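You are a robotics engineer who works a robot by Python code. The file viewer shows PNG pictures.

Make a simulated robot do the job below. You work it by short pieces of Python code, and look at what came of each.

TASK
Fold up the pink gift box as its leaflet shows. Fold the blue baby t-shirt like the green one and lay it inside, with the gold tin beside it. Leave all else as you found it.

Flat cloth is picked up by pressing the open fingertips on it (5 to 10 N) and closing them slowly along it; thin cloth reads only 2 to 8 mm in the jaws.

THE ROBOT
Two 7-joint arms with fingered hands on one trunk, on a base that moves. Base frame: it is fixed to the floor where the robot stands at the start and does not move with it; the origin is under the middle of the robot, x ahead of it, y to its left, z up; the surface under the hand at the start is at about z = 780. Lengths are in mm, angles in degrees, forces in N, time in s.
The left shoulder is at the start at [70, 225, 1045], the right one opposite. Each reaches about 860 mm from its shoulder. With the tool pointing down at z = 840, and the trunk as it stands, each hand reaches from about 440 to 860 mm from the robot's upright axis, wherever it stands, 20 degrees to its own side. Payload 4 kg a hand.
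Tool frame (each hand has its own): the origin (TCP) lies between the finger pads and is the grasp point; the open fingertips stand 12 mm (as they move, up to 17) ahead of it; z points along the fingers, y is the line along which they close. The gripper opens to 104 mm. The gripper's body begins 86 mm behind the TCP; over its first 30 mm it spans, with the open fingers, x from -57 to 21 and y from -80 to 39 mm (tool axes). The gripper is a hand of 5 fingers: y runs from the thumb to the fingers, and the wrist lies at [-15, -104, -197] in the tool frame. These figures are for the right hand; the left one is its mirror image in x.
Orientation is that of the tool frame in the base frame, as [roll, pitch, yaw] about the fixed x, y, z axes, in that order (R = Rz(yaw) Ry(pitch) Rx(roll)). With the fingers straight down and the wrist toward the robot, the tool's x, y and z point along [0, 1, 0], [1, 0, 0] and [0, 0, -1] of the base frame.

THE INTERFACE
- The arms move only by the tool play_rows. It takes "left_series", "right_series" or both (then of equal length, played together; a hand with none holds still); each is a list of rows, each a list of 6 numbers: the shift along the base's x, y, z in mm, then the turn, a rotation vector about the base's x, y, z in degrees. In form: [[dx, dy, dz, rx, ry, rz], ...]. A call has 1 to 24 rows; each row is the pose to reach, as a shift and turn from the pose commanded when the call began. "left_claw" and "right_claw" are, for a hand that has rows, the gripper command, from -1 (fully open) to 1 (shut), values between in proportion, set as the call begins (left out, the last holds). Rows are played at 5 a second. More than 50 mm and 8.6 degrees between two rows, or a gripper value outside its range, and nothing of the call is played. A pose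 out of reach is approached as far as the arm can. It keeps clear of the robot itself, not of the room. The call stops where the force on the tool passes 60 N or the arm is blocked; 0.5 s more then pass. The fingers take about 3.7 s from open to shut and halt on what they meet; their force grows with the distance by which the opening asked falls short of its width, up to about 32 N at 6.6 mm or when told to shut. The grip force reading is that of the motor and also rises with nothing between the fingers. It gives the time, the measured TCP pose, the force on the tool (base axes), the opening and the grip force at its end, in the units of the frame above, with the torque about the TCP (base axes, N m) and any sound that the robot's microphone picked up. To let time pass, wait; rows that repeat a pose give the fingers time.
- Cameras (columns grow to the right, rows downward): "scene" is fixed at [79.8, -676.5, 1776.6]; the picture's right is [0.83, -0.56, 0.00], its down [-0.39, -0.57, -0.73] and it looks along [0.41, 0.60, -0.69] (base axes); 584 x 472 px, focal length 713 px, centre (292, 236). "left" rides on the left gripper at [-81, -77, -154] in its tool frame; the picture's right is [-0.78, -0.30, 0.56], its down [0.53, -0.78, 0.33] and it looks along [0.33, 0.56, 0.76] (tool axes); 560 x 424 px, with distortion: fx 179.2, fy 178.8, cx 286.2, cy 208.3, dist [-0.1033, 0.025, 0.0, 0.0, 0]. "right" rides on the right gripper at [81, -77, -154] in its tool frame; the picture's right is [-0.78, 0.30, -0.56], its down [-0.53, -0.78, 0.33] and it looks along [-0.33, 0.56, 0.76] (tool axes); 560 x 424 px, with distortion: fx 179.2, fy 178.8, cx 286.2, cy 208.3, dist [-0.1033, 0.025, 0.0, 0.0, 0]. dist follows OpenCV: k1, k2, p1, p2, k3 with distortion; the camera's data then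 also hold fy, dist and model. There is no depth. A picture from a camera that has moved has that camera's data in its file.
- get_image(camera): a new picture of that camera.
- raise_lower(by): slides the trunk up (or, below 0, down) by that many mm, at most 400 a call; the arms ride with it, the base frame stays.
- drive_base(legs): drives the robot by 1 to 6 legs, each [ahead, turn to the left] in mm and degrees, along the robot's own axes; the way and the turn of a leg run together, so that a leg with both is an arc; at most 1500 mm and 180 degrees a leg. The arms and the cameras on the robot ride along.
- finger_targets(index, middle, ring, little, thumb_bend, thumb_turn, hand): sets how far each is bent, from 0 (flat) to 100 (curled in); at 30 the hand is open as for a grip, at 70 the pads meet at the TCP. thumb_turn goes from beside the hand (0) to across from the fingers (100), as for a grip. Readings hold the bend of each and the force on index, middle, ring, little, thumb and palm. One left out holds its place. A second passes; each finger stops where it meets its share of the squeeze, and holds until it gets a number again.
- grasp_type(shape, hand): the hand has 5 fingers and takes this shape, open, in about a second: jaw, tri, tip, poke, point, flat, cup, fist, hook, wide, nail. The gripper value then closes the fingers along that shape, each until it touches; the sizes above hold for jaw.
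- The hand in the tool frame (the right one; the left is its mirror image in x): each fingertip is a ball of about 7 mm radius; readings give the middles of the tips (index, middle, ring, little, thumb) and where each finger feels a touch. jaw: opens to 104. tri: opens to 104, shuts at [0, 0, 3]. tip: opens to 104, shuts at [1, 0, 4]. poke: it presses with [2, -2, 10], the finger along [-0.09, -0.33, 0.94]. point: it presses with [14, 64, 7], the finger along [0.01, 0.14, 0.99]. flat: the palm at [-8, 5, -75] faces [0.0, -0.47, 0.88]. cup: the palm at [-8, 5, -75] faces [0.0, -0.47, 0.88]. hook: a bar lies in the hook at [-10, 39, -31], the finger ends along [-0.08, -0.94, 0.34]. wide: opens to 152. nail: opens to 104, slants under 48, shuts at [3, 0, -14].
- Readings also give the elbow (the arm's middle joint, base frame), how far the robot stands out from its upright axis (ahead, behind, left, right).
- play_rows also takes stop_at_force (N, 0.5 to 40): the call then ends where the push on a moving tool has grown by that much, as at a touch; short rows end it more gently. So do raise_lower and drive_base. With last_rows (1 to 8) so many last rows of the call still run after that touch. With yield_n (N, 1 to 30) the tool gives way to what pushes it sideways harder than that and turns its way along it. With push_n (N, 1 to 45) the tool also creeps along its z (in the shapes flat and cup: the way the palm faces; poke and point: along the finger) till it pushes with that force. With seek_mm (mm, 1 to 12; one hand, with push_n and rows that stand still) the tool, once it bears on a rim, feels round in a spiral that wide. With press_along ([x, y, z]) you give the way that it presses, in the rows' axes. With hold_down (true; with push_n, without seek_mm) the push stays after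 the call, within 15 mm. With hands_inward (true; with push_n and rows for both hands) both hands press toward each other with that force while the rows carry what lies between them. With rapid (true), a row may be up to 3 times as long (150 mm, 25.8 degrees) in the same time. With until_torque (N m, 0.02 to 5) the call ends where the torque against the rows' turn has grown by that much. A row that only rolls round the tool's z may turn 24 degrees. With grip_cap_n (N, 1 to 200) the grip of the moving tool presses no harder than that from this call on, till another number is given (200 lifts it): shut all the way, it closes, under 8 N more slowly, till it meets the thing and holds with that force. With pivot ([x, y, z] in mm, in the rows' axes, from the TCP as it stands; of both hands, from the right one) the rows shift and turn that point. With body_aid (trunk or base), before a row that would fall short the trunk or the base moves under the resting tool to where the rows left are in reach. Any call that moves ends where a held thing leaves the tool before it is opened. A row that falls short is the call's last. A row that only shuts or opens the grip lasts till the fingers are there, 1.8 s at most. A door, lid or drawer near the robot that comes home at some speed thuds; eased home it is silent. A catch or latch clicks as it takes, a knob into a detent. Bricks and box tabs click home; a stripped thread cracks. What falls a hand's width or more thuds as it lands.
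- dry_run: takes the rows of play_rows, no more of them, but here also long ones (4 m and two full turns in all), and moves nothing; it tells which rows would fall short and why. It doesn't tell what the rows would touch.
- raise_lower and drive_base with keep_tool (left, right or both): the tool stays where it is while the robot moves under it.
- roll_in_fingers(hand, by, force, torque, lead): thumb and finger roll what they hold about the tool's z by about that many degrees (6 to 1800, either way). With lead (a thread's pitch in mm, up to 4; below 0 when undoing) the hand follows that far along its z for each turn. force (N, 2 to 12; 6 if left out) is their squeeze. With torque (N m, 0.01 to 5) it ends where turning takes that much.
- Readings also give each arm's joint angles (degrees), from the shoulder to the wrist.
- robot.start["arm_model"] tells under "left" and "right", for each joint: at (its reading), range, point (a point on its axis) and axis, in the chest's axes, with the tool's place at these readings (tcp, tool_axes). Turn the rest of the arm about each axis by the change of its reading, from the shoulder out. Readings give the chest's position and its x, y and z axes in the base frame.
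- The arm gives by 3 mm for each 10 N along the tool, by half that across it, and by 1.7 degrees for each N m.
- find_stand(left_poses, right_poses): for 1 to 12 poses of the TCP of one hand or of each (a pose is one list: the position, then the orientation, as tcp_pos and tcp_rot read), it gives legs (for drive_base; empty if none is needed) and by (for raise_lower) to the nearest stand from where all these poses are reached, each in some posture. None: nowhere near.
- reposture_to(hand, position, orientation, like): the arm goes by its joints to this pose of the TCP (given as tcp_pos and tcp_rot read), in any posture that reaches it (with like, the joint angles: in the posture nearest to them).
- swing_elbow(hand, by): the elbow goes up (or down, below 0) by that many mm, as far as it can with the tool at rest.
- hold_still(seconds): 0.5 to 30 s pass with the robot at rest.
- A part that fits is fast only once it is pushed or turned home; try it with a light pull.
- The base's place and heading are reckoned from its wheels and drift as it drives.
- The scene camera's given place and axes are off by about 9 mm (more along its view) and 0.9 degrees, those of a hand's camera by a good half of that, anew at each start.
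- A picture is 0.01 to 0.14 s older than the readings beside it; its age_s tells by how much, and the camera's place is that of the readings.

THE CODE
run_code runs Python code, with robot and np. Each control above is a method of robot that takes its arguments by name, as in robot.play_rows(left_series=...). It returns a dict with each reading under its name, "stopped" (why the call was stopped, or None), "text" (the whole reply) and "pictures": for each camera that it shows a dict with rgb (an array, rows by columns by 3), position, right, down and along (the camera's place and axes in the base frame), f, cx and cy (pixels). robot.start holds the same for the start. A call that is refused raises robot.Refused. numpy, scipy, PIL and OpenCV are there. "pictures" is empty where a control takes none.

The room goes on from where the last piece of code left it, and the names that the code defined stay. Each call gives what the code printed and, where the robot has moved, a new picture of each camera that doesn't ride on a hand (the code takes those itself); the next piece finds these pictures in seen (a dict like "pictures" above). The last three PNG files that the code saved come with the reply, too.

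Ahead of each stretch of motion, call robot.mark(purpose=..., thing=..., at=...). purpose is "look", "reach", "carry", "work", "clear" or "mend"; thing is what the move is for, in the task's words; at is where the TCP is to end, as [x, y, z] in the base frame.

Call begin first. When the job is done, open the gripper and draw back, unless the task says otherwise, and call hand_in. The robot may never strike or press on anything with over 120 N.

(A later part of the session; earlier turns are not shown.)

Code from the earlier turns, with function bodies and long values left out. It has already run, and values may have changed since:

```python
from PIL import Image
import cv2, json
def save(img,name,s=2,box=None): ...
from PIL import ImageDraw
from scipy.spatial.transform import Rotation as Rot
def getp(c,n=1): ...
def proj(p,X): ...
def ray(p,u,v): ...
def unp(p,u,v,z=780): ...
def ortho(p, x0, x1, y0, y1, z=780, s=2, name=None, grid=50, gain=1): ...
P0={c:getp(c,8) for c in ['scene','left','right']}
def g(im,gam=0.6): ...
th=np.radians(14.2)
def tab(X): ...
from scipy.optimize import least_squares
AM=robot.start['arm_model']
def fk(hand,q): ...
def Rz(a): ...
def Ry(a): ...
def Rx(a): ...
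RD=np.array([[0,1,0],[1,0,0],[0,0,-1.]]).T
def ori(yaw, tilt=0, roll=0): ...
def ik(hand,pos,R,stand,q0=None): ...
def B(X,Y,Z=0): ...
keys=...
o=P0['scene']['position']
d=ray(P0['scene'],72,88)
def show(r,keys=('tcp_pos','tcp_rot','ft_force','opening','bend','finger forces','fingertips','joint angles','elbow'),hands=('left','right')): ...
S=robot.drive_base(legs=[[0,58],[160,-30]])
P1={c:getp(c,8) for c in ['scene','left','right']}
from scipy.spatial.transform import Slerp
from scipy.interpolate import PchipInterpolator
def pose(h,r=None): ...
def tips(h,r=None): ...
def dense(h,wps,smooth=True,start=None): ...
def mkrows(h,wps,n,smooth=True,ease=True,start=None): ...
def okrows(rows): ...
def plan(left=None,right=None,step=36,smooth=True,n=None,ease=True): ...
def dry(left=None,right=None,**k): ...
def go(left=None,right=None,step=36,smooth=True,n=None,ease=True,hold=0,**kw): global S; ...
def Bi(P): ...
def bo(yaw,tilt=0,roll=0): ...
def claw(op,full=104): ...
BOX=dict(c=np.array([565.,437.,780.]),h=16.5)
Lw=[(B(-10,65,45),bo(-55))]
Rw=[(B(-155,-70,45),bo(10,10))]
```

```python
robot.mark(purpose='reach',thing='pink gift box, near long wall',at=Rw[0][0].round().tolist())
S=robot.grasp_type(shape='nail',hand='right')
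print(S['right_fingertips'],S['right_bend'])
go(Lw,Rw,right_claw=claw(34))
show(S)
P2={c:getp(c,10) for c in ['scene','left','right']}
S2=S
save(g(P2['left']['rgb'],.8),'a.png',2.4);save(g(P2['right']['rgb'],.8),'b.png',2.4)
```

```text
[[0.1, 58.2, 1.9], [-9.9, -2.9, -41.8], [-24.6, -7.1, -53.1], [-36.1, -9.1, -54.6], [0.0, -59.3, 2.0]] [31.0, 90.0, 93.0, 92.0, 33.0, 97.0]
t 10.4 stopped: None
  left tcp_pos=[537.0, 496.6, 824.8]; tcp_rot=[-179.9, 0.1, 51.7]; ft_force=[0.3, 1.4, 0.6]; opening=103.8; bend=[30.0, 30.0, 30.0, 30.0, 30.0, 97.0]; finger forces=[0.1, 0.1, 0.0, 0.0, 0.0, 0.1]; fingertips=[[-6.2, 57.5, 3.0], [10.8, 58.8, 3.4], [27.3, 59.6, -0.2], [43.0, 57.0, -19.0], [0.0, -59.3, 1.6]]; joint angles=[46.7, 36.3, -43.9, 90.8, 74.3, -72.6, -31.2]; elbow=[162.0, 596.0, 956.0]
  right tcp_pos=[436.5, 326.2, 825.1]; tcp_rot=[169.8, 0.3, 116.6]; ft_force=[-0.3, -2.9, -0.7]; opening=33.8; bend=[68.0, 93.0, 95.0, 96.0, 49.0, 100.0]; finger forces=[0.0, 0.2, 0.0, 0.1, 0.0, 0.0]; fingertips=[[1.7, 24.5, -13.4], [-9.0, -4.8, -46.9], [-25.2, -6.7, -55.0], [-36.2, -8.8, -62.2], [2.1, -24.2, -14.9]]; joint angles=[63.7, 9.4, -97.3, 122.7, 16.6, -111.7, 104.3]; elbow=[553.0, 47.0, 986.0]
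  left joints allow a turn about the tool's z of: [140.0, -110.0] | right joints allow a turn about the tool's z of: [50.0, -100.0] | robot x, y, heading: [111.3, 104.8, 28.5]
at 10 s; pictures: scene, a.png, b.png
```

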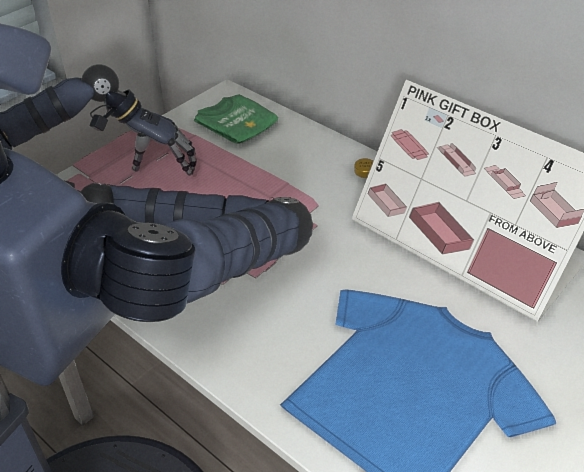

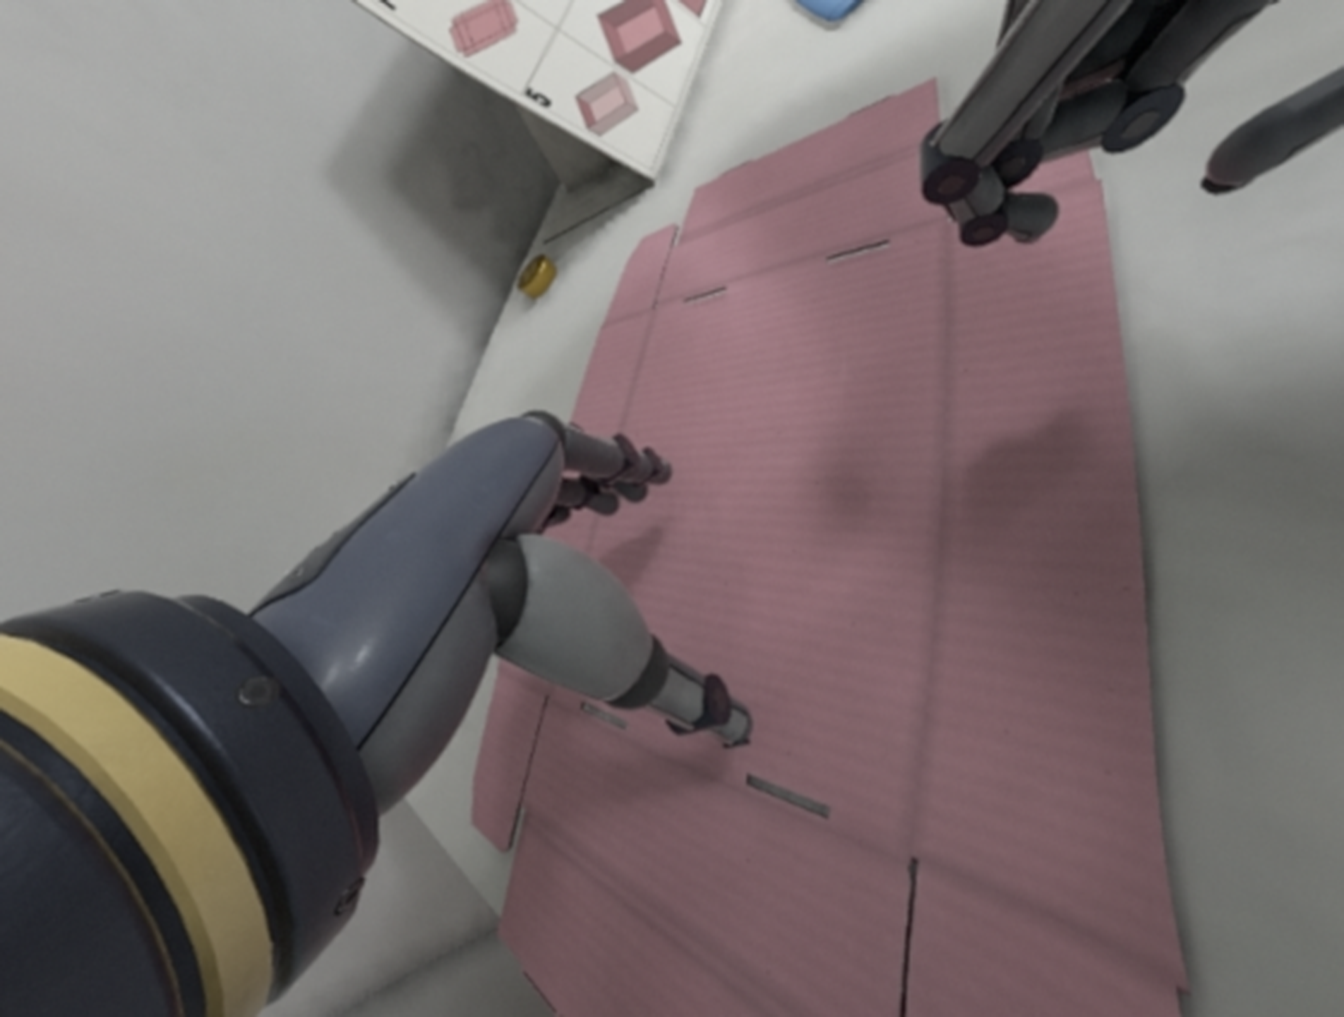

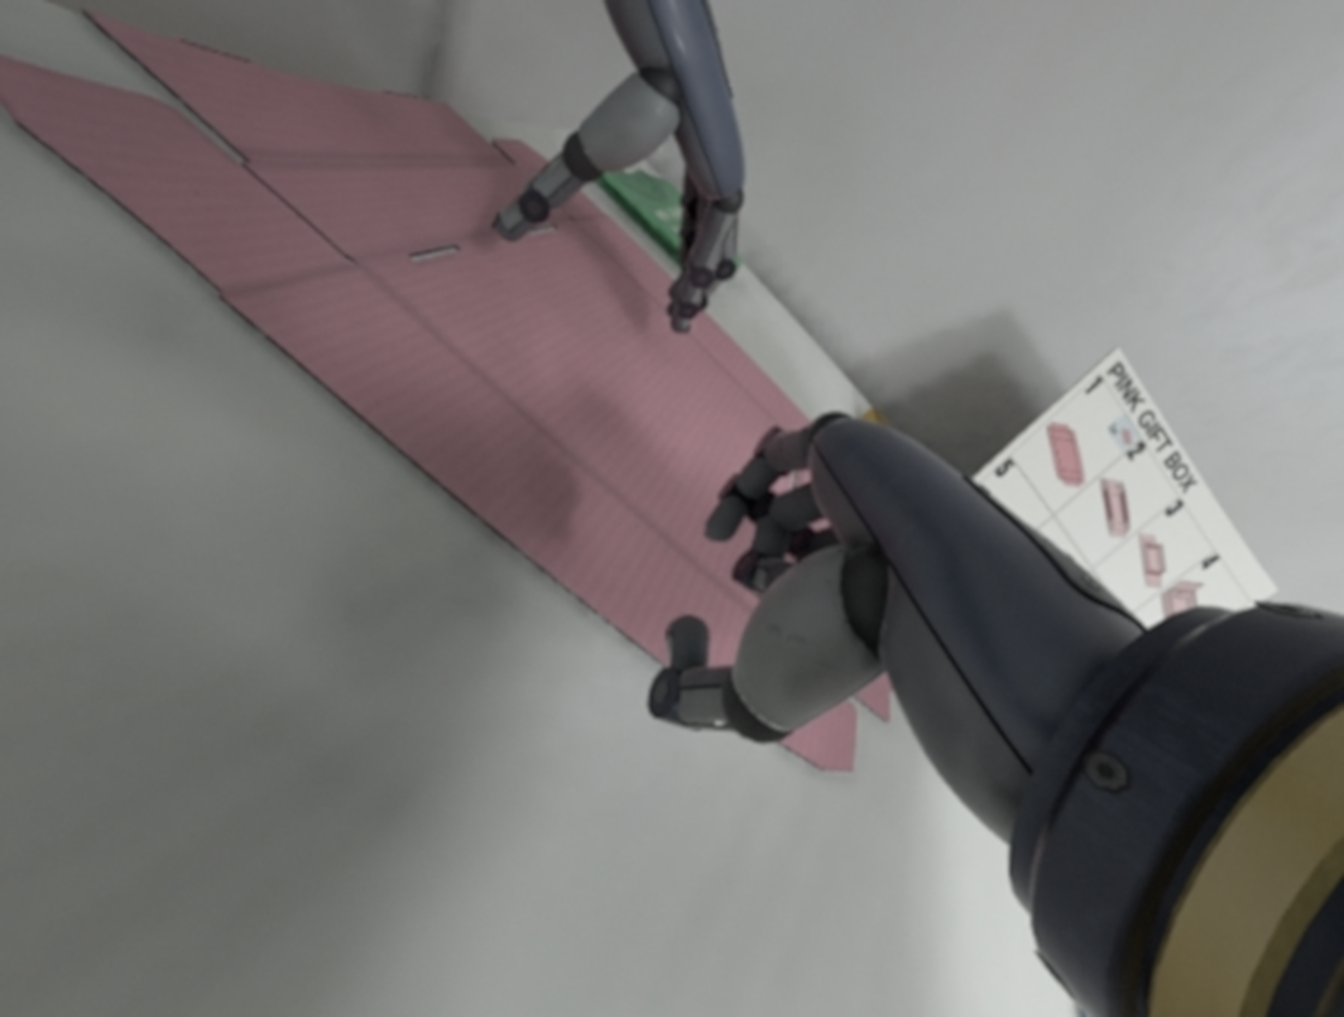

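```python
def orthoB(p,X0,X1,Y0,Y1,Z=2,s=2.5,name=None,grid=50,gam=0.8,raw=False):
    H=int((X1-X0)*s);W=int((Y1-Y0)*s)
    xs=X1-(np.arange(H)+.5)/s; ys=Y1-(np.arange(W)+.5)/s
    Q=np.stack([np.repeat(xs[:,None],W,1),np.repeat(ys[None],H,0),np.full((H,W),Z)],-1)
    uv=proj(p,Q@Rz(BOX['h']).T+BOX['c']).astype(np.float32)
    im=cv2.remap(np.asarray(p['rgb']).astype(np.float32),uv[...,0]-.5,uv[...,1]-.5,cv2.INTER_CUBIC)
    if raw: return im
    im=Image.fromarray(g(im,gam).astype(np.uint8))
    if grid:
        dr=ImageDraw.Draw(im,'RGBA')
        for x in range(int(np.ceil(X0/grid)*grid),int(X1)+1,grid):
            dr.line([(0,(X1-x)*s),(W,(X1-x)*s)],fill=(255,255,0,60)); dr.text((2,(X1-x)*s),str(x),fill=(255,0,0,255))
        for y in range(int(np.ceil(Y0/grid)*grid),int(Y1)+1,grid):
            dr.line([((Y1-y)*s,0),((Y1-y)*s,H)],fill=(255,255,0,60)); dr.text(((Y1-y)*s+2,2),str(y),fill=(255,0,0,255))
    if name: im.save(name)
    return im
def samp(p,W):
    uv=proj(p,W).astype(np.float32)
    ok=(uv[...,0]>2)&(uv[...,0]<p['rgb'].shape[1]-2)&(uv[...,1]>2)&(uv[...,1]<p['rgb'].shape[0]-2)
    return cv2.remap(np.asarray(p['rgb']).astype(np.float32),uv[...,0]-.5,uv[...,1]-.5,cv2.INTER_LINEAR),ok
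from scipy.ndimage import gaussian_filter1d as gf
# lines: (axis, sign, key, range along, kind)
DIM=dict(b=103.5,E=165.,a=147.,Yend=281.,wi=98.,ear=242.,sy=139.)
def lines():
    L=[]
    for s in (1,-1):
        for t in range(-130,131,26): L+=[(0,s,'E',t,'edge'),(0,s,'b',t,'dark')]
        for t in (-88,-20,0,20,88): L+=[(1,s,'Yend',t,'edge'),(1,s,'a',t,'dark')]
        for t in (-130,130): L+=[(1,s,'ear',t,'edge')]
        for t in (-265,265): L+=[(0,s,'wi',t,'edge')]
    return L
def measure(p,rng=14):
    out=[]
    for ax,s,key,t,kind in lines():
        r=rng if not(kind=='dark' and key=='a') else rng
        d=np.arange(-r,r+.01,.25); al=np.linspace(-7,7,15)
        Q=np.zeros((len(d),len(al),3)); Q[...,ax]=s*(DIM[key]+d[:,None]); Q[...,1-ax]=t+al[None]; Q[...,2]=2
        im,ok=samp(p,Q@Rz(BOX['h']).T+BOX['c'])
        if not ok.all(): continue
        red=(im[...,0]-im[...,1])/(im.sum(-1)/3+1)
        pr=red.mean(1)
        if kind=='edge':
            if red[:8].min()<0.15 or pr[-8:].max()>0.08 or im[-8:].mean()<40: continue
            pr=(im[...,0]-im[...,1]).mean(1); mid=(pr[:8].mean()+pr[-8:].mean())/2
            i=np.argmax(pr<mid); x=np.interp(mid,[pr[i],pr[i-1]],[d[i],d[i-1]])
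        else:
            if red.min()<0.15: continue
            l=im.mean((1,2)); l=gf(l,4)-gf(l,20,mode='nearest'); i=np.argmin(l)
            if i<6 or i>len(d)-7 or l[i]>-0.8: continue
            x=d[i]
        q=np.zeros(3); q[ax]=s*(DIM[key]+x); q[1-ax]=t; q[2]=2
        out.append((ax,s,key,t,proj(p,B(*q))))
    return out
CAL={c:np.zeros(6) for c in ('left','right','scene')}
def cal(p,c,v=None):
    v=CAL[c] if v is None else v
    q=dict(p); A=np.array([p['right'],p['down'],p['along']]).T
    A2=A@Rot.from_rotvec(np.radians(v[3:])).as_matrix()
    q['position']=np.array(p['position'])+A@v[:3]; q['right'],q['down'],q['along']=A2.T
    return q
views=[('left',P1['left']),('right',P1['right']),('left',P2['left']),('right',P2['right']),('scene',P0['scene'])]
keysD=['b','E','a','Yend','wi','ear']
# fingertip anchors (picked): camera, picture, pixel, world point
TL,TR=tips('left',S2),tips('right',S2)
anch=[('left',P2['left'],np.array([1031,217])/2.4,TR[0]),('right',P2['right'],np.array([687,635])/2.4,TR[4]),('right',P2['right'],np.array([720,527])/2.4,TR[0]),
      ('right',P2['right'],np.array([507,227])/2.4,TL[4]),('left',P2['left'],np.array([735,724])/2.4,TL[4]),('left',P2['left'],np.array([657,468])/2.4,TL[0])]
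for it in range(3):
    obs=[(c,p,measure(cal(p,c),14 if it==0 else 7)) for c,p in views]
    def res(x,verbose=False):
        cv={'left':x[0:6],'right':x[6:12],'scene':x[12:18]}; c0=x[18:21]; h=x[21]; D=dict(zip(keysD,x[22:]))
        r=[]
        for c,p,ob in obs:
            q=cal(p,c,cv[c]); rr=[]
            for ax,s,key,t,uv in ob:
                a=np.zeros((2,3)); a[:,ax]=s*D[key]; a[:,1-ax]=[t-5,t+5]; a[:,2]=2
                u=proj(q,a@Rz(h).T+c0); e=u[1]-u[0]; e/=np.linalg.norm(e); w=uv-u.mean(0)
                rr.append((e[0]*w[1]-e[1]*w[0])/0.4)
            if verbose: print(c,len(rr),np.median(np.abs(rr))*.4)
            r+=rr
        for c,p,uv,W in anch:
            e=proj(cal(p,c,cv[c]),W)-uv; r+=list(e/1.0)
            if verbose: print('anchor',e.round(1))
        r+=list(x[0:3]/3)+list(x[3:6]/.4)+list(x[6:9]/3)+list(x[9:12]/.4)+list(x[12:15]/8)+list(x[15:18]/.7)+[(c0[2]-780)/4]
        return np.array(r)
    x0=np.r_[CAL['left'],CAL['right'],CAL['scene'],BOX['c'],BOX['h'],[DIM[k] for k in keysD]]
    x=least_squares(res,x0,loss='soft_l1').x
    CAL={'left':x[0:6],'right':x[6:12],'scene':x[12:18]}; BOX=dict(c=x[18:21],h=x[21]); DIM.update(zip(keysD,x[22:]))
res(x,True); print({k:v.round(2) for k,v in CAL.items()},BOX,{k:round(v,1) for k,v in DIM.items()})
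orthoB(cal(P1['right'],'right'),-190,190,-300,300,name='a.png');orthoB(cal(P2['left'],'left'),-190,190,-300,300,name='b.png')
```

```text
left 63 0.07063008153670745
right 55 0.0941362646928367
left 49 0.08240156631586465
right 50 0.08426646086932604
scene 65 0.07895082825709589
anchor [-0.5  1.8]
anchor [-0.1 -0.9]
anchor [ 0.1 -0.4]
anchor [ 1.6 -0.2]
anchor [-2.2 -0.8]
anchor [1.  2.2]
{'left': array([ 2.49,  0.22,  5.49, -0.23,  0.12,  0.11]), 'right': array([-1.53, -0.51,  8.51,  0.37,  0.15, -0.28]), 'scene': array([ 0.83,  0.03,  5.78,  0.11, -0.11,  0.34])} {'c': array([562.69173925, 437.05304542, 780.76935797]), 'h': np.float64(16.23538803025682)} {'b': np.float64(101.6), 'E': np.float64(164.2), 'a': np.float64(148.4), 'Yend': np.float64(279.2), 'wi': np.float64(96.2), 'ear': np.float64(242.2), 'sy': 139.0}
at 10 s; pictures: a.png, b.png
```

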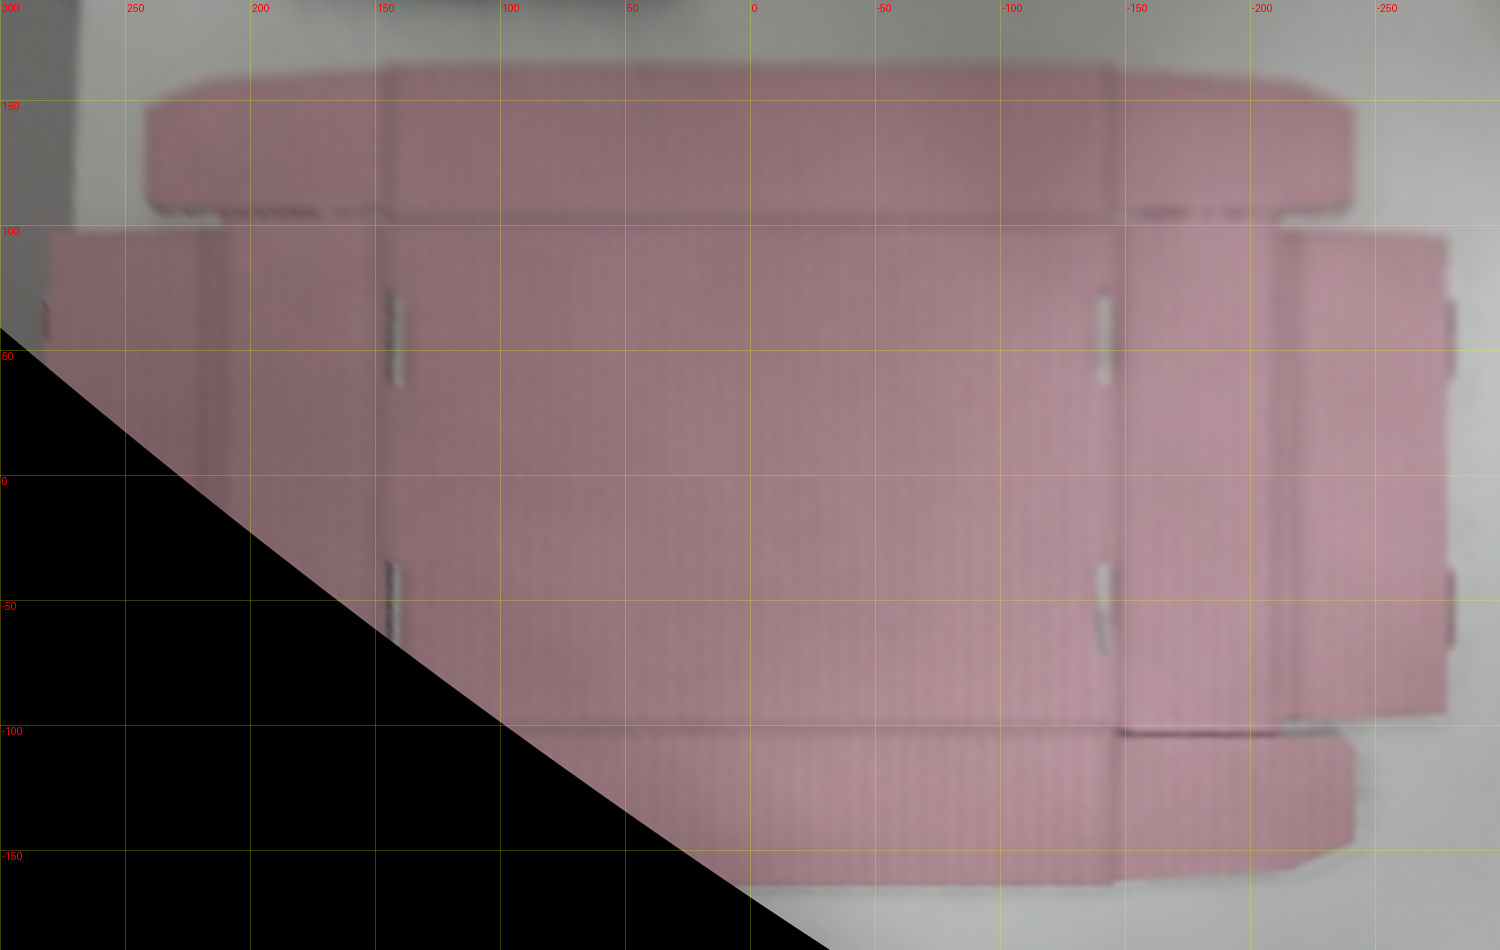

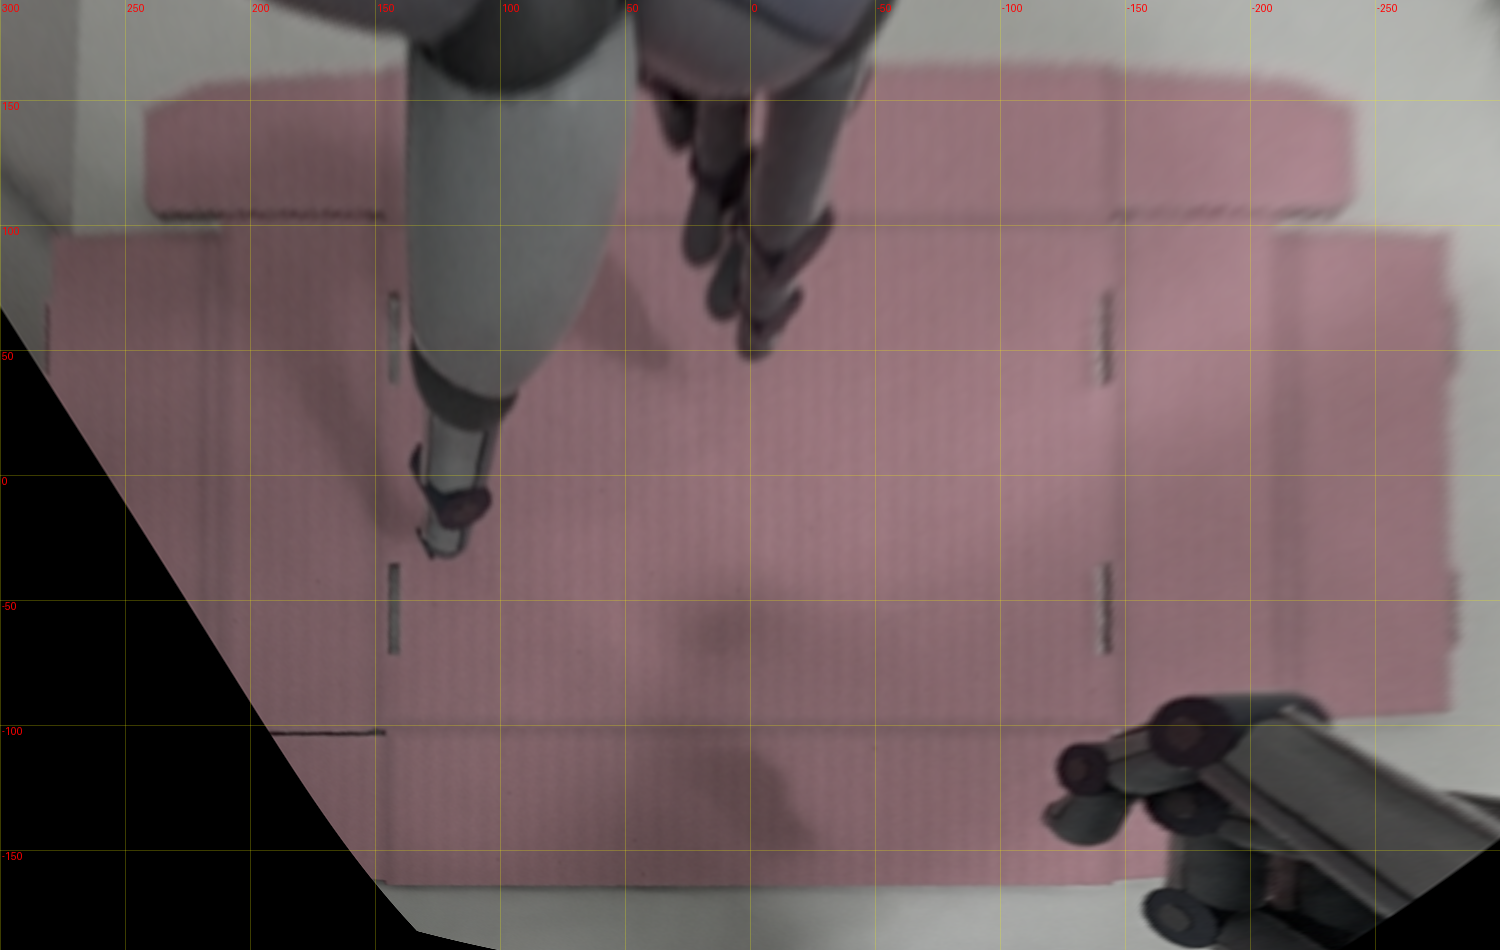

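```python
def toolpt(p,h,uv,xt,r):
    P_,R=pose(h,r); o=R.T@(p['position']-P_); d=R.T@ray(p,*uv); return o+d*(xt-o[0])/d[0]
pr=cal(P2['right'],'right'); pl=cal(P2['left'],'left')
for nm,uv,xt in [('IP cap',(661,693),11),('thumb tip',(687,635),2),('index tip',(720,527),2),('idx DIP',(730,490),10)]:
    print(nm,toolpt(pr,'right',np.array(uv)/2.4,xt,S2).round(1))
for nm,uv,xt in [('idx DIP cap',(982,229),9),('idx tip',(1031,217),2),('idx PIP cap',(950,180),11)]:
    print(nm,toolpt(pl,'right',np.array(uv)/2.4,xt,S2).round(1))
def toolview(p,h,r,xt,y0,y1,z0,z1,s=8,name='a.png'):
    P_,R=pose(h,r); ys=y0+(np.arange(int((y1-y0)*s))+.5)/s; zs=z0+(np.arange(int((z1-z0)*s))+.5)/s
    Q=np.stack([np.full((len(zs),len(ys)),xt),np.repeat(ys[None],len(zs),0),np.repeat(zs[:,None],len(ys),1)],-1)
    uv=proj(p,Q@R.T+P_).astype(np.float32)
    im=Image.fromarray(g(cv2.remap(p['rgb'].astype(np.float32),uv[...,0]-.5,uv[...,1]-.5,cv2.INTER_CUBIC),.6).astype(np.uint8))
    dr=ImageDraw.Draw(im,'RGBA')
    for y in range(int(y0),int(y1),10): dr.line([((y-y0)*s,0),((y-y0)*s,im.height)],fill=(255,255,0,50)); dr.text(((y-y0)*s+2,2),str(y),fill='red')
    for z in range(int(z0),int(z1),10): dr.line([(0,(z-z0)*s),(im.width,(z-z0)*s)],fill=(255,255,0,50)); dr.text((2,(z-z0)*s),str(z),fill='red')
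    im.save(name)
toolview(pl,'right',S2,2,-70,80,-100,20,name='a.png');toolview(pr,'right',S2,2,-70,80,-100,20,name='b.png')
```

```text
IP cap [ 11.  -49.2 -26.8]
thumb tip [  2.  -25.  -15.4]
index tip [  2.   23.6 -14.1]
idx DIP [ 10.   32.6 -26.5]
idx DIP cap [  9.   41.4 -21.4]
idx tip [  2.   24.6 -15.3]
idx PIP cap [ 11.   53.2 -42.9]
at 10 s; pictures: a.png, b.png
```

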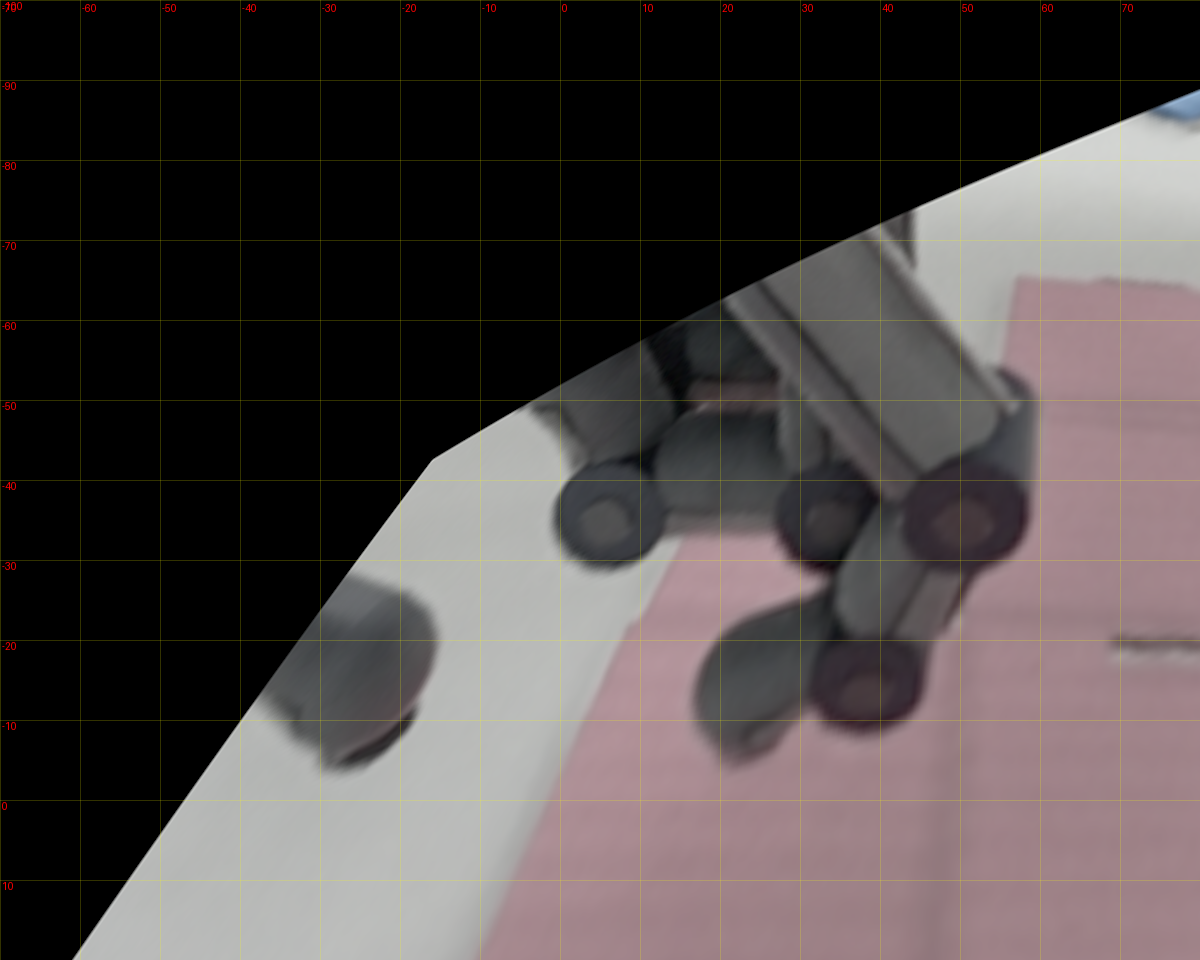

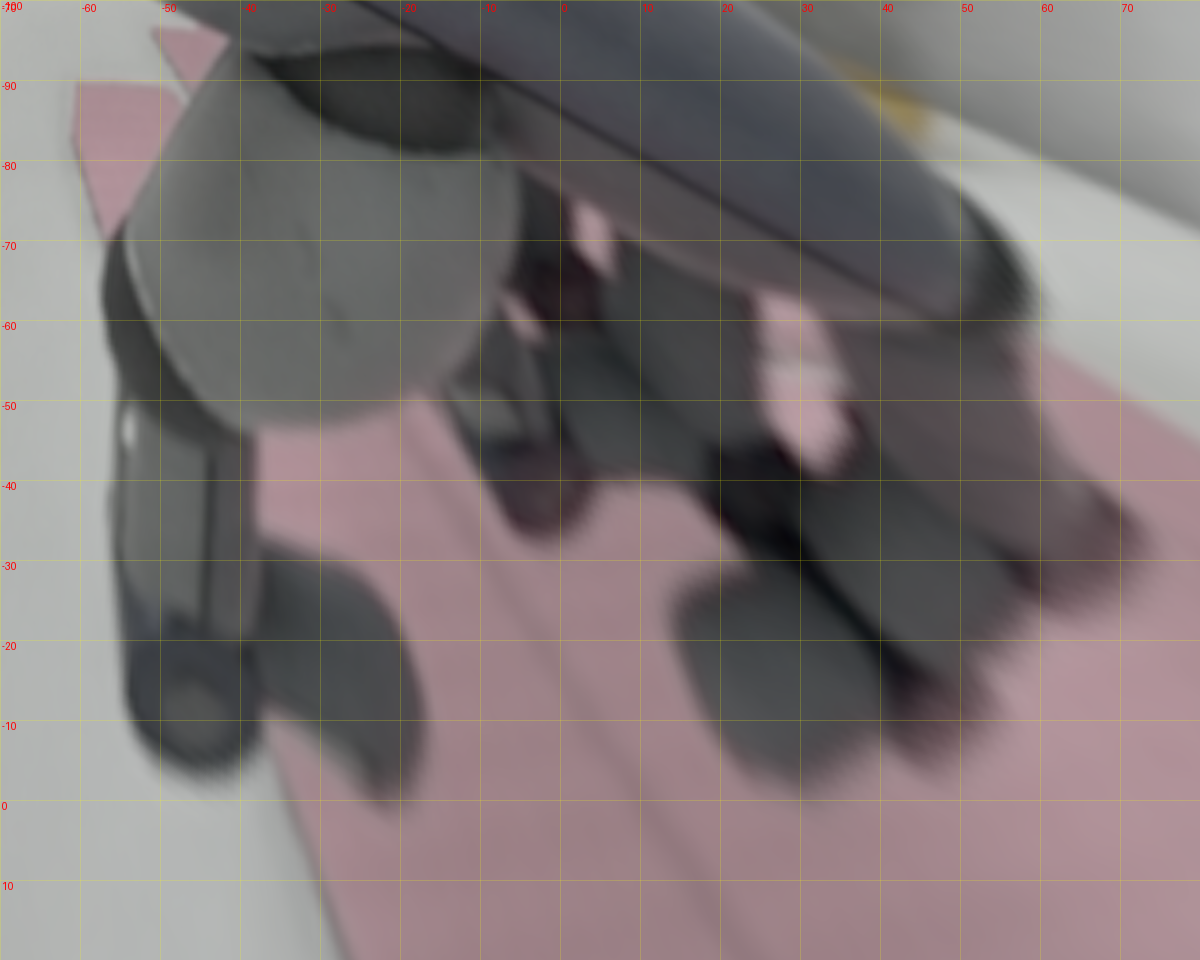

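```python
def at(h,f,Q,R):
    # TCP pose that puts fingertip f (or a tool point) at box point Q
    t=np.array(S[h+'_fingertips'][f]) if np.isscalar(f) else np.array(f)
    return (B(*Q)-R@t,R)
def cam(c,n=6): return cal(getp(c,n),c)
def st(h,fs=(0,1,4)):
    T=Bi(tips(h)); F=np.array(S[h+'_ft_force'])@Rz(BOX['h'])
    print(h,'tcpB',Bi(pose(h)[0]).round(1),'tipsB',[T[i].round(1).tolist() for i in fs],'F_B',F.round(1),'ff',S[h+'_finger forces'],'open',S[h+'_opening'])
def ex():
    print('  t',S.get('time_s'),'stopped:',S['stopped'],'|',' | '.join(l for l in S['text'].split('\n') if not l.startswith(('left_','right_','time_s','chest','stands','trunk','robot x','left joints','right joints'))))
Z6=[0,0,0,0,0,0]
Rr=bo(10,10)
go([(B(-10,65,17),bo(-55))],[at('right',4,(-178,-70,14),Rr)],step=12)
st('left');st('right');ex()
robot.mark(purpose='work',thing='pink gift box, hold the base',at=B(-10,65,12).round().tolist())
S=robot.play_rows(left_series=[Z6]*4,push_n=15,hold_down=True)
st('left');ex()
S=robot.play_rows(right_series=[Z6]*5,push_n=3,press_along=[0,0,-1])
st('left');st('right');ex()
```

```text
left tcpB [-9.9 64.7 16.8] tipsB [[18.1, 14.1, 13.7], [32.7, 22.8, 13.3], [-44.0, 113.2, 15.3]] F_B [-0.2  0.2  0.5] ff [0.0, 0.1, 0.0, 0.1, 0.1, 0.0] open 103.8
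right tcpB [-151.9  -67.2    2.9] tipsB [[-130.7, -61.7, 20.3], [-163.0, -78.3, 48.3], [-178.3, -69.7, 13.5]] F_B [-2.3  0.7 -1.1] ff [0.0, 0.0, 0.0, 0.0, 0.0, 0.0] open 33.8
  t 11.6 stopped: None | 
left tcpB [-9.3 64.3 11.7] tipsB [[18.7, 13.6, 10.0], [32.9, 23.5, 10.8], [-43.8, 113.5, 7.9]] F_B [-2.4  2.1 14. ] ff [0.1, 11.5, 0.0, 0.0, 1.5, 0.1] open 102.8
  t 12.8 stopped: None | 
left tcpB [-10.   65.   11.8] tipsB [[17.9, 14.3, 10.4], [33.0, 23.4, 9.9], [-44.2, 114.0, 9.1]] F_B [-3.2  3.1 14.5] ff [0.0, 13.2, 0.0, 0.0, 1.4, 0.0] open 97.5
right tcpB [-153.8  -67.9   -3.9] tipsB [[-132.6, -62.5, 13.6], [-164.9, -79.1, 41.5], [-181.0, -71.1, 6.1]] F_B [-0.5 -0.8  0.8] ff [0.0, 0.0, 0.0, 0.1, 2.9, 0.0] open 34.0
  t 14.1 stopped: None |
at 14 s; pictures: scene
```

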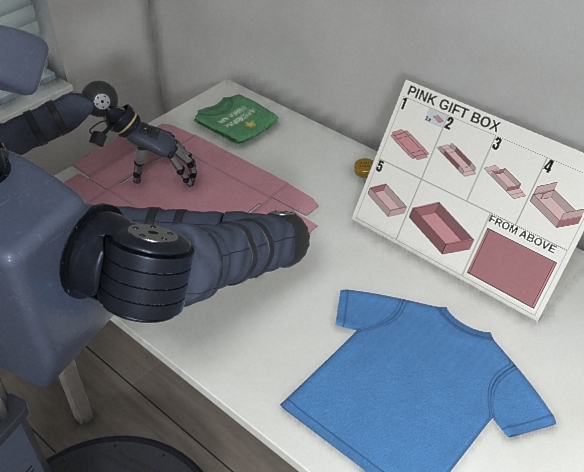

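```python
def crop(p,W,half=60,s=6,gam=.7):
    u,v=proj(p,W); u=int(u);v=int(v)
    return Image.fromarray(g(p['rgb'],gam).astype(np.uint8)).crop((u-half,v-half,u+half,v+half)).resize((2*half*s,2*half*s),Image.BICUBIC)
def two(W,half=60,s=6,name='a.png',cs=('left','right')):
    global PC
    PC={c:cam(c) for c in cs}
    ims=[crop(PC[c],W,half,s) for c in cs]; o=Image.new('RGB',(sum(i.width for i in ims),ims[0].height))
    for k,i in enumerate(ims): o.paste(i,(k*i.width,0))
    o.save(name)
show(S,hands=('right',))
two(tips('right')[4])
```

```text
t 14.1 stopped: None
  right tcp_pos=[434.0, 328.9, 776.9]; tcp_rot=[170.0, -0.2, 116.2]; ft_force=[-0.3, -0.9, 0.8]; opening=34.0; bend=[68.0, 93.0, 95.0, 96.0, 50.0, 100.0]; finger forces=[0.0, 0.0, 0.0, 0.1, 2.9, 0.0]; fingertips=[[1.7, 24.5, -13.4], [-9.0, -4.8, -46.9], [-25.2, -6.7, -55.0], [-36.2, -8.8, -62.2], [1.5, -25.2, -14.6]]; joint angles=[60.2, 9.6, -102.3, 117.3, 11.8, -106.1, 106.9]; elbow=[544.0, 41.0, 967.0]
  right joints allow a turn about the tool's z of: [50.0, -110.0] | robot x, y, heading: [111.3, 104.8, 28.5]
at 18 s; pictures: a.png
```

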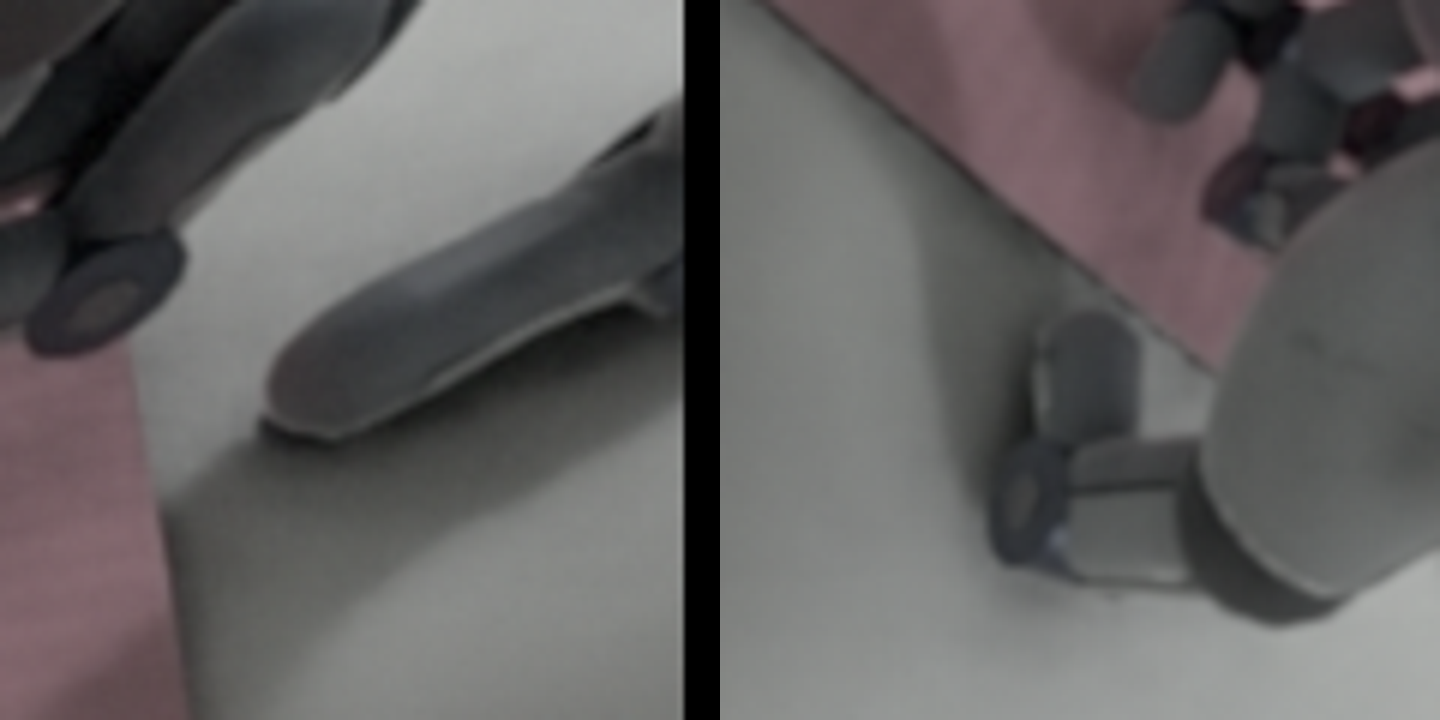

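```python
def rel(ds,rots=None):
    # box-frame shifts -> rows
    ds=np.atleast_2d(np.array(ds,float)); rr=np.zeros_like(ds) if rots is None else np.atleast_2d(np.array(rots,float))
    return np.c_[ds@Rz(BOX['h']).T,rr@Rz(BOX['h']).T].round(2).tolist()
robot.mark(purpose='work',thing='pink gift box, fold the near long wall up',at=B(-60,-68,45).round().tolist())
S=robot.play_rows(right_series=rel([[4,0,0],[8,0,0],[12,0,0],[15,0,0],[16,0,0]]))
st('left');st('right');ex()
two(tips('right')[4])
```

```text
left tcpB [-9.5 64.4 11.6] tipsB [[18.5, 13.7, 9.6], [35.9, 21.9, 9.5], [-41.6, 109.6, 10.0]] F_B [-0.5  1.9 13.7] ff [0.0, 9.5, 0.1, 0.0, 5.1, 0.0] open 94.0
right tcpB [-139.9  -67.4   -3.4] tipsB [[-118.7, -62.0, 14.0], [-150.7, -78.7, 42.0], [-167.9, -70.2, 6.7]] F_B [-6.4 -0.8  3.1] ff [0.1, 0.1, 0.1, 0.1, 8.6, 0.1] open 35.0
  t 19.2 stopped: None |
at 21 s; pictures: scene, a.png
```

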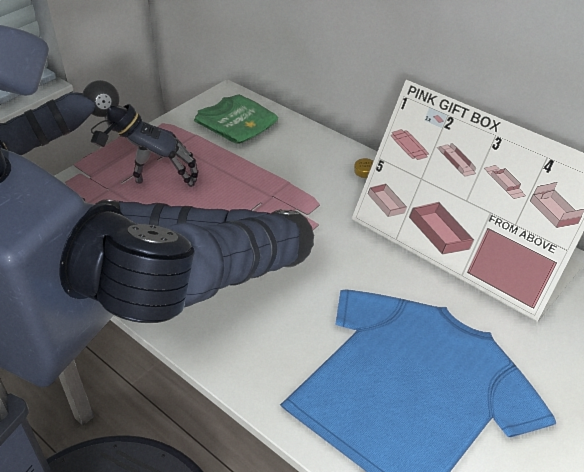

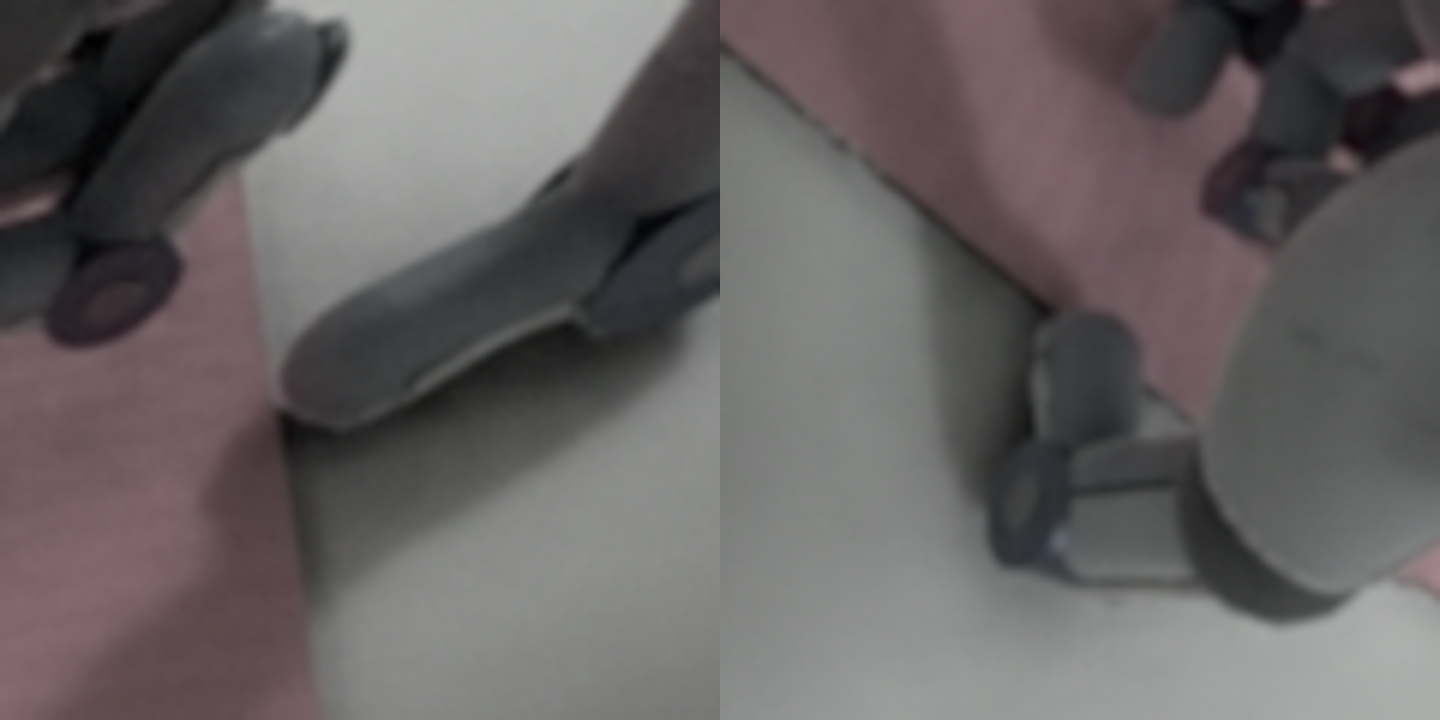

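```python
ph=np.radians([2,5,9,14,20])
S=robot.play_rows(right_series=rel(np.c_[62.6*(1-np.cos(ph))+np.array([.3,.5,.7,.8,1]),0*ph,62.6*np.sin(ph)]))
st('left');st('right');ex()
two(tips('right')[4],half=90,s=4)
```

```text
left tcpB [-7.1 63.5 12.1] tipsB [[21.0, 12.9, 10.7], [35.4, 20.9, 9.3], [-40.6, 109.8, 9.5]] F_B [ 0.4  0.7 16.5] ff [0.1, 11.8, 0.1, 0.1, 4.8, 0.1] open 94.8
right tcpB [-131.3  -67.5   15.5] tipsB [[-110.1, -62.1, 32.9], [-142.4, -78.7, 60.9], [-157.7, -69.7, 26.5]] F_B [-2.4 -1.1 -0.3] ff [0.0, 0.1, 0.0, 0.0, 0.0, 0.0] open 34.0
  t 25.0 stopped: None |
at 27 s; pictures: scene, a.png
```

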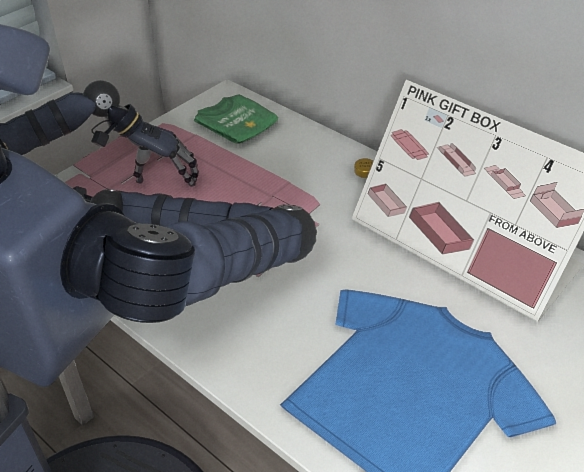

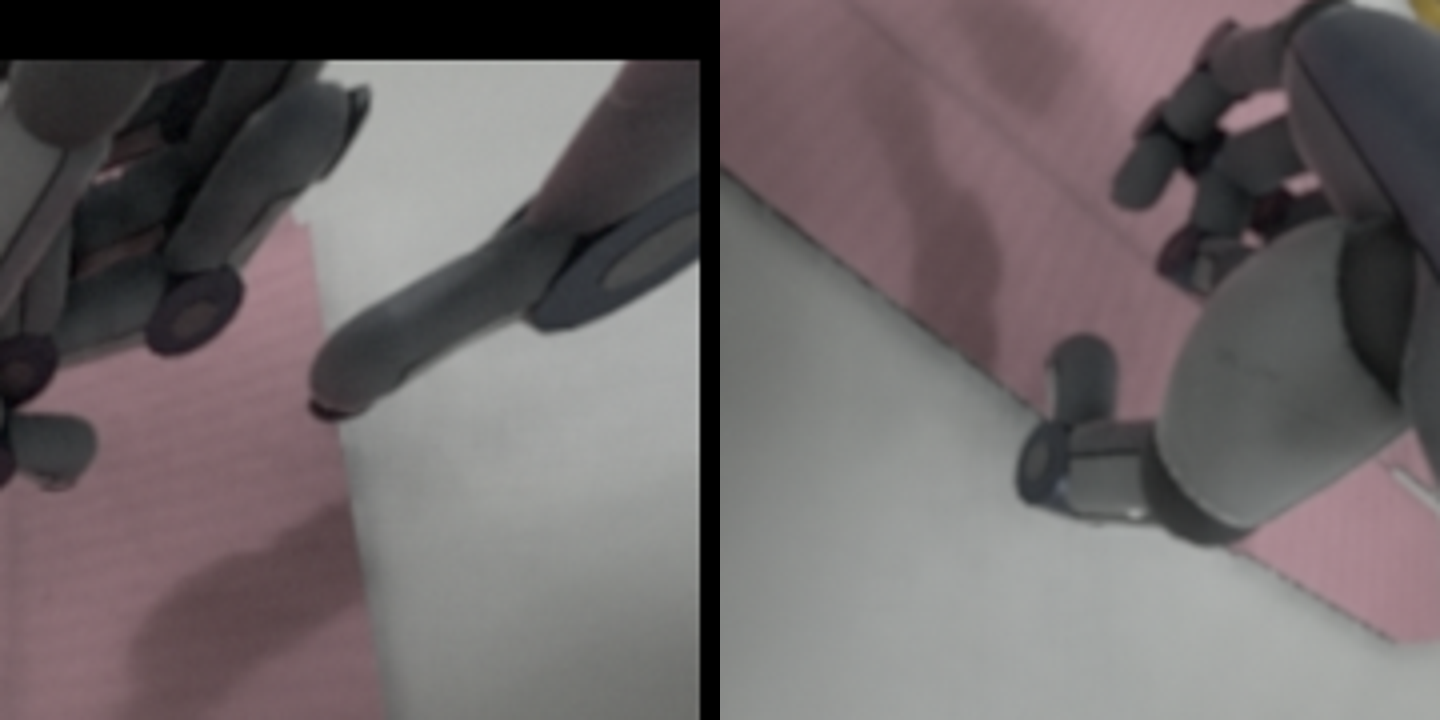

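```python
def fitbox(pics,use=lambda ax,s,key:True,its=2,rng=12):
    global BOX
    for it in range(its):
        obs=[(p,[o for o in measure(p,rng if it==0 else 6) if use(*o[:3])]) for p in pics]
        def res(x):
            r=[]
            for p,ob in obs:
                for ax,s,key,t,uv in ob:
                    a=np.zeros((2,3)); a[:,ax]=s*DIM[key]; a[:,1-ax]=[t-5,t+5]; a[:,2]=2
                    u=proj(p,a@Rz(x[2]).T+np.array([x[0],x[1],BOX['c'][2]])); e=u[1]-u[0]; e/=np.linalg.norm(e); w=uv-u.mean(0)
                    r.append((e[0]*w[1]-e[1]*w[0])/0.4)
            return np.array(r)
        s_=least_squares(res,[BOX['c'][0],BOX['c'][1],BOX['h']],loss='soft_l1'); x=s_.x
        BOX=dict(c=np.array([x[0],x[1],BOX['c'][2]]),h=x[2])
    print('box',BOX['c'].round(1),round(BOX['h'],2),'n',len(s_.fun),'med px',np.median(np.abs(s_.fun))*.4)
fitbox([PC['left'],PC['right']],use=lambda ax,s,key:not(key=='E' and s<0) and key!='ear')
for c in PC:
    print(c,[(t,round(Bi(unp(PC[c],*uv,BOX['c'][2]+2))[0],1)) for ax,s,key,t,uv in measure(PC[c]) if key=='E' and s<0])
save(g(PC['left']['rgb'],.8),'a.png',2.4);save(g(PC['right']['rgb'],.8),'b.png',2.4)
```

```text
box [566.3 437.1 780.8] 16.64 n 55 med px 0.15643571721784866
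left [(-104, np.float64(-163.8)), (-78, np.float64(-164.0)), (-52, np.float64(-164.1)), (-26, np.float64(-164.6)), (0, np.float64(-164.5)), (26, np.float64(-164.6)), (52, np.float64(-164.5)), (78, np.float64(-164.4))]
right [(-52, np.float64(-162.9)), (-26, np.float64(-163.5)), (0, np.float64(-163.4)), (26, np.float64(-163.5)), (52, np.float64(-163.5)), (78, np.float64(-163.6)), (104, np.float64(-163.5)), (130, np.float64(-163.7))]
at 27 s; pictures: a.png, b.png
```

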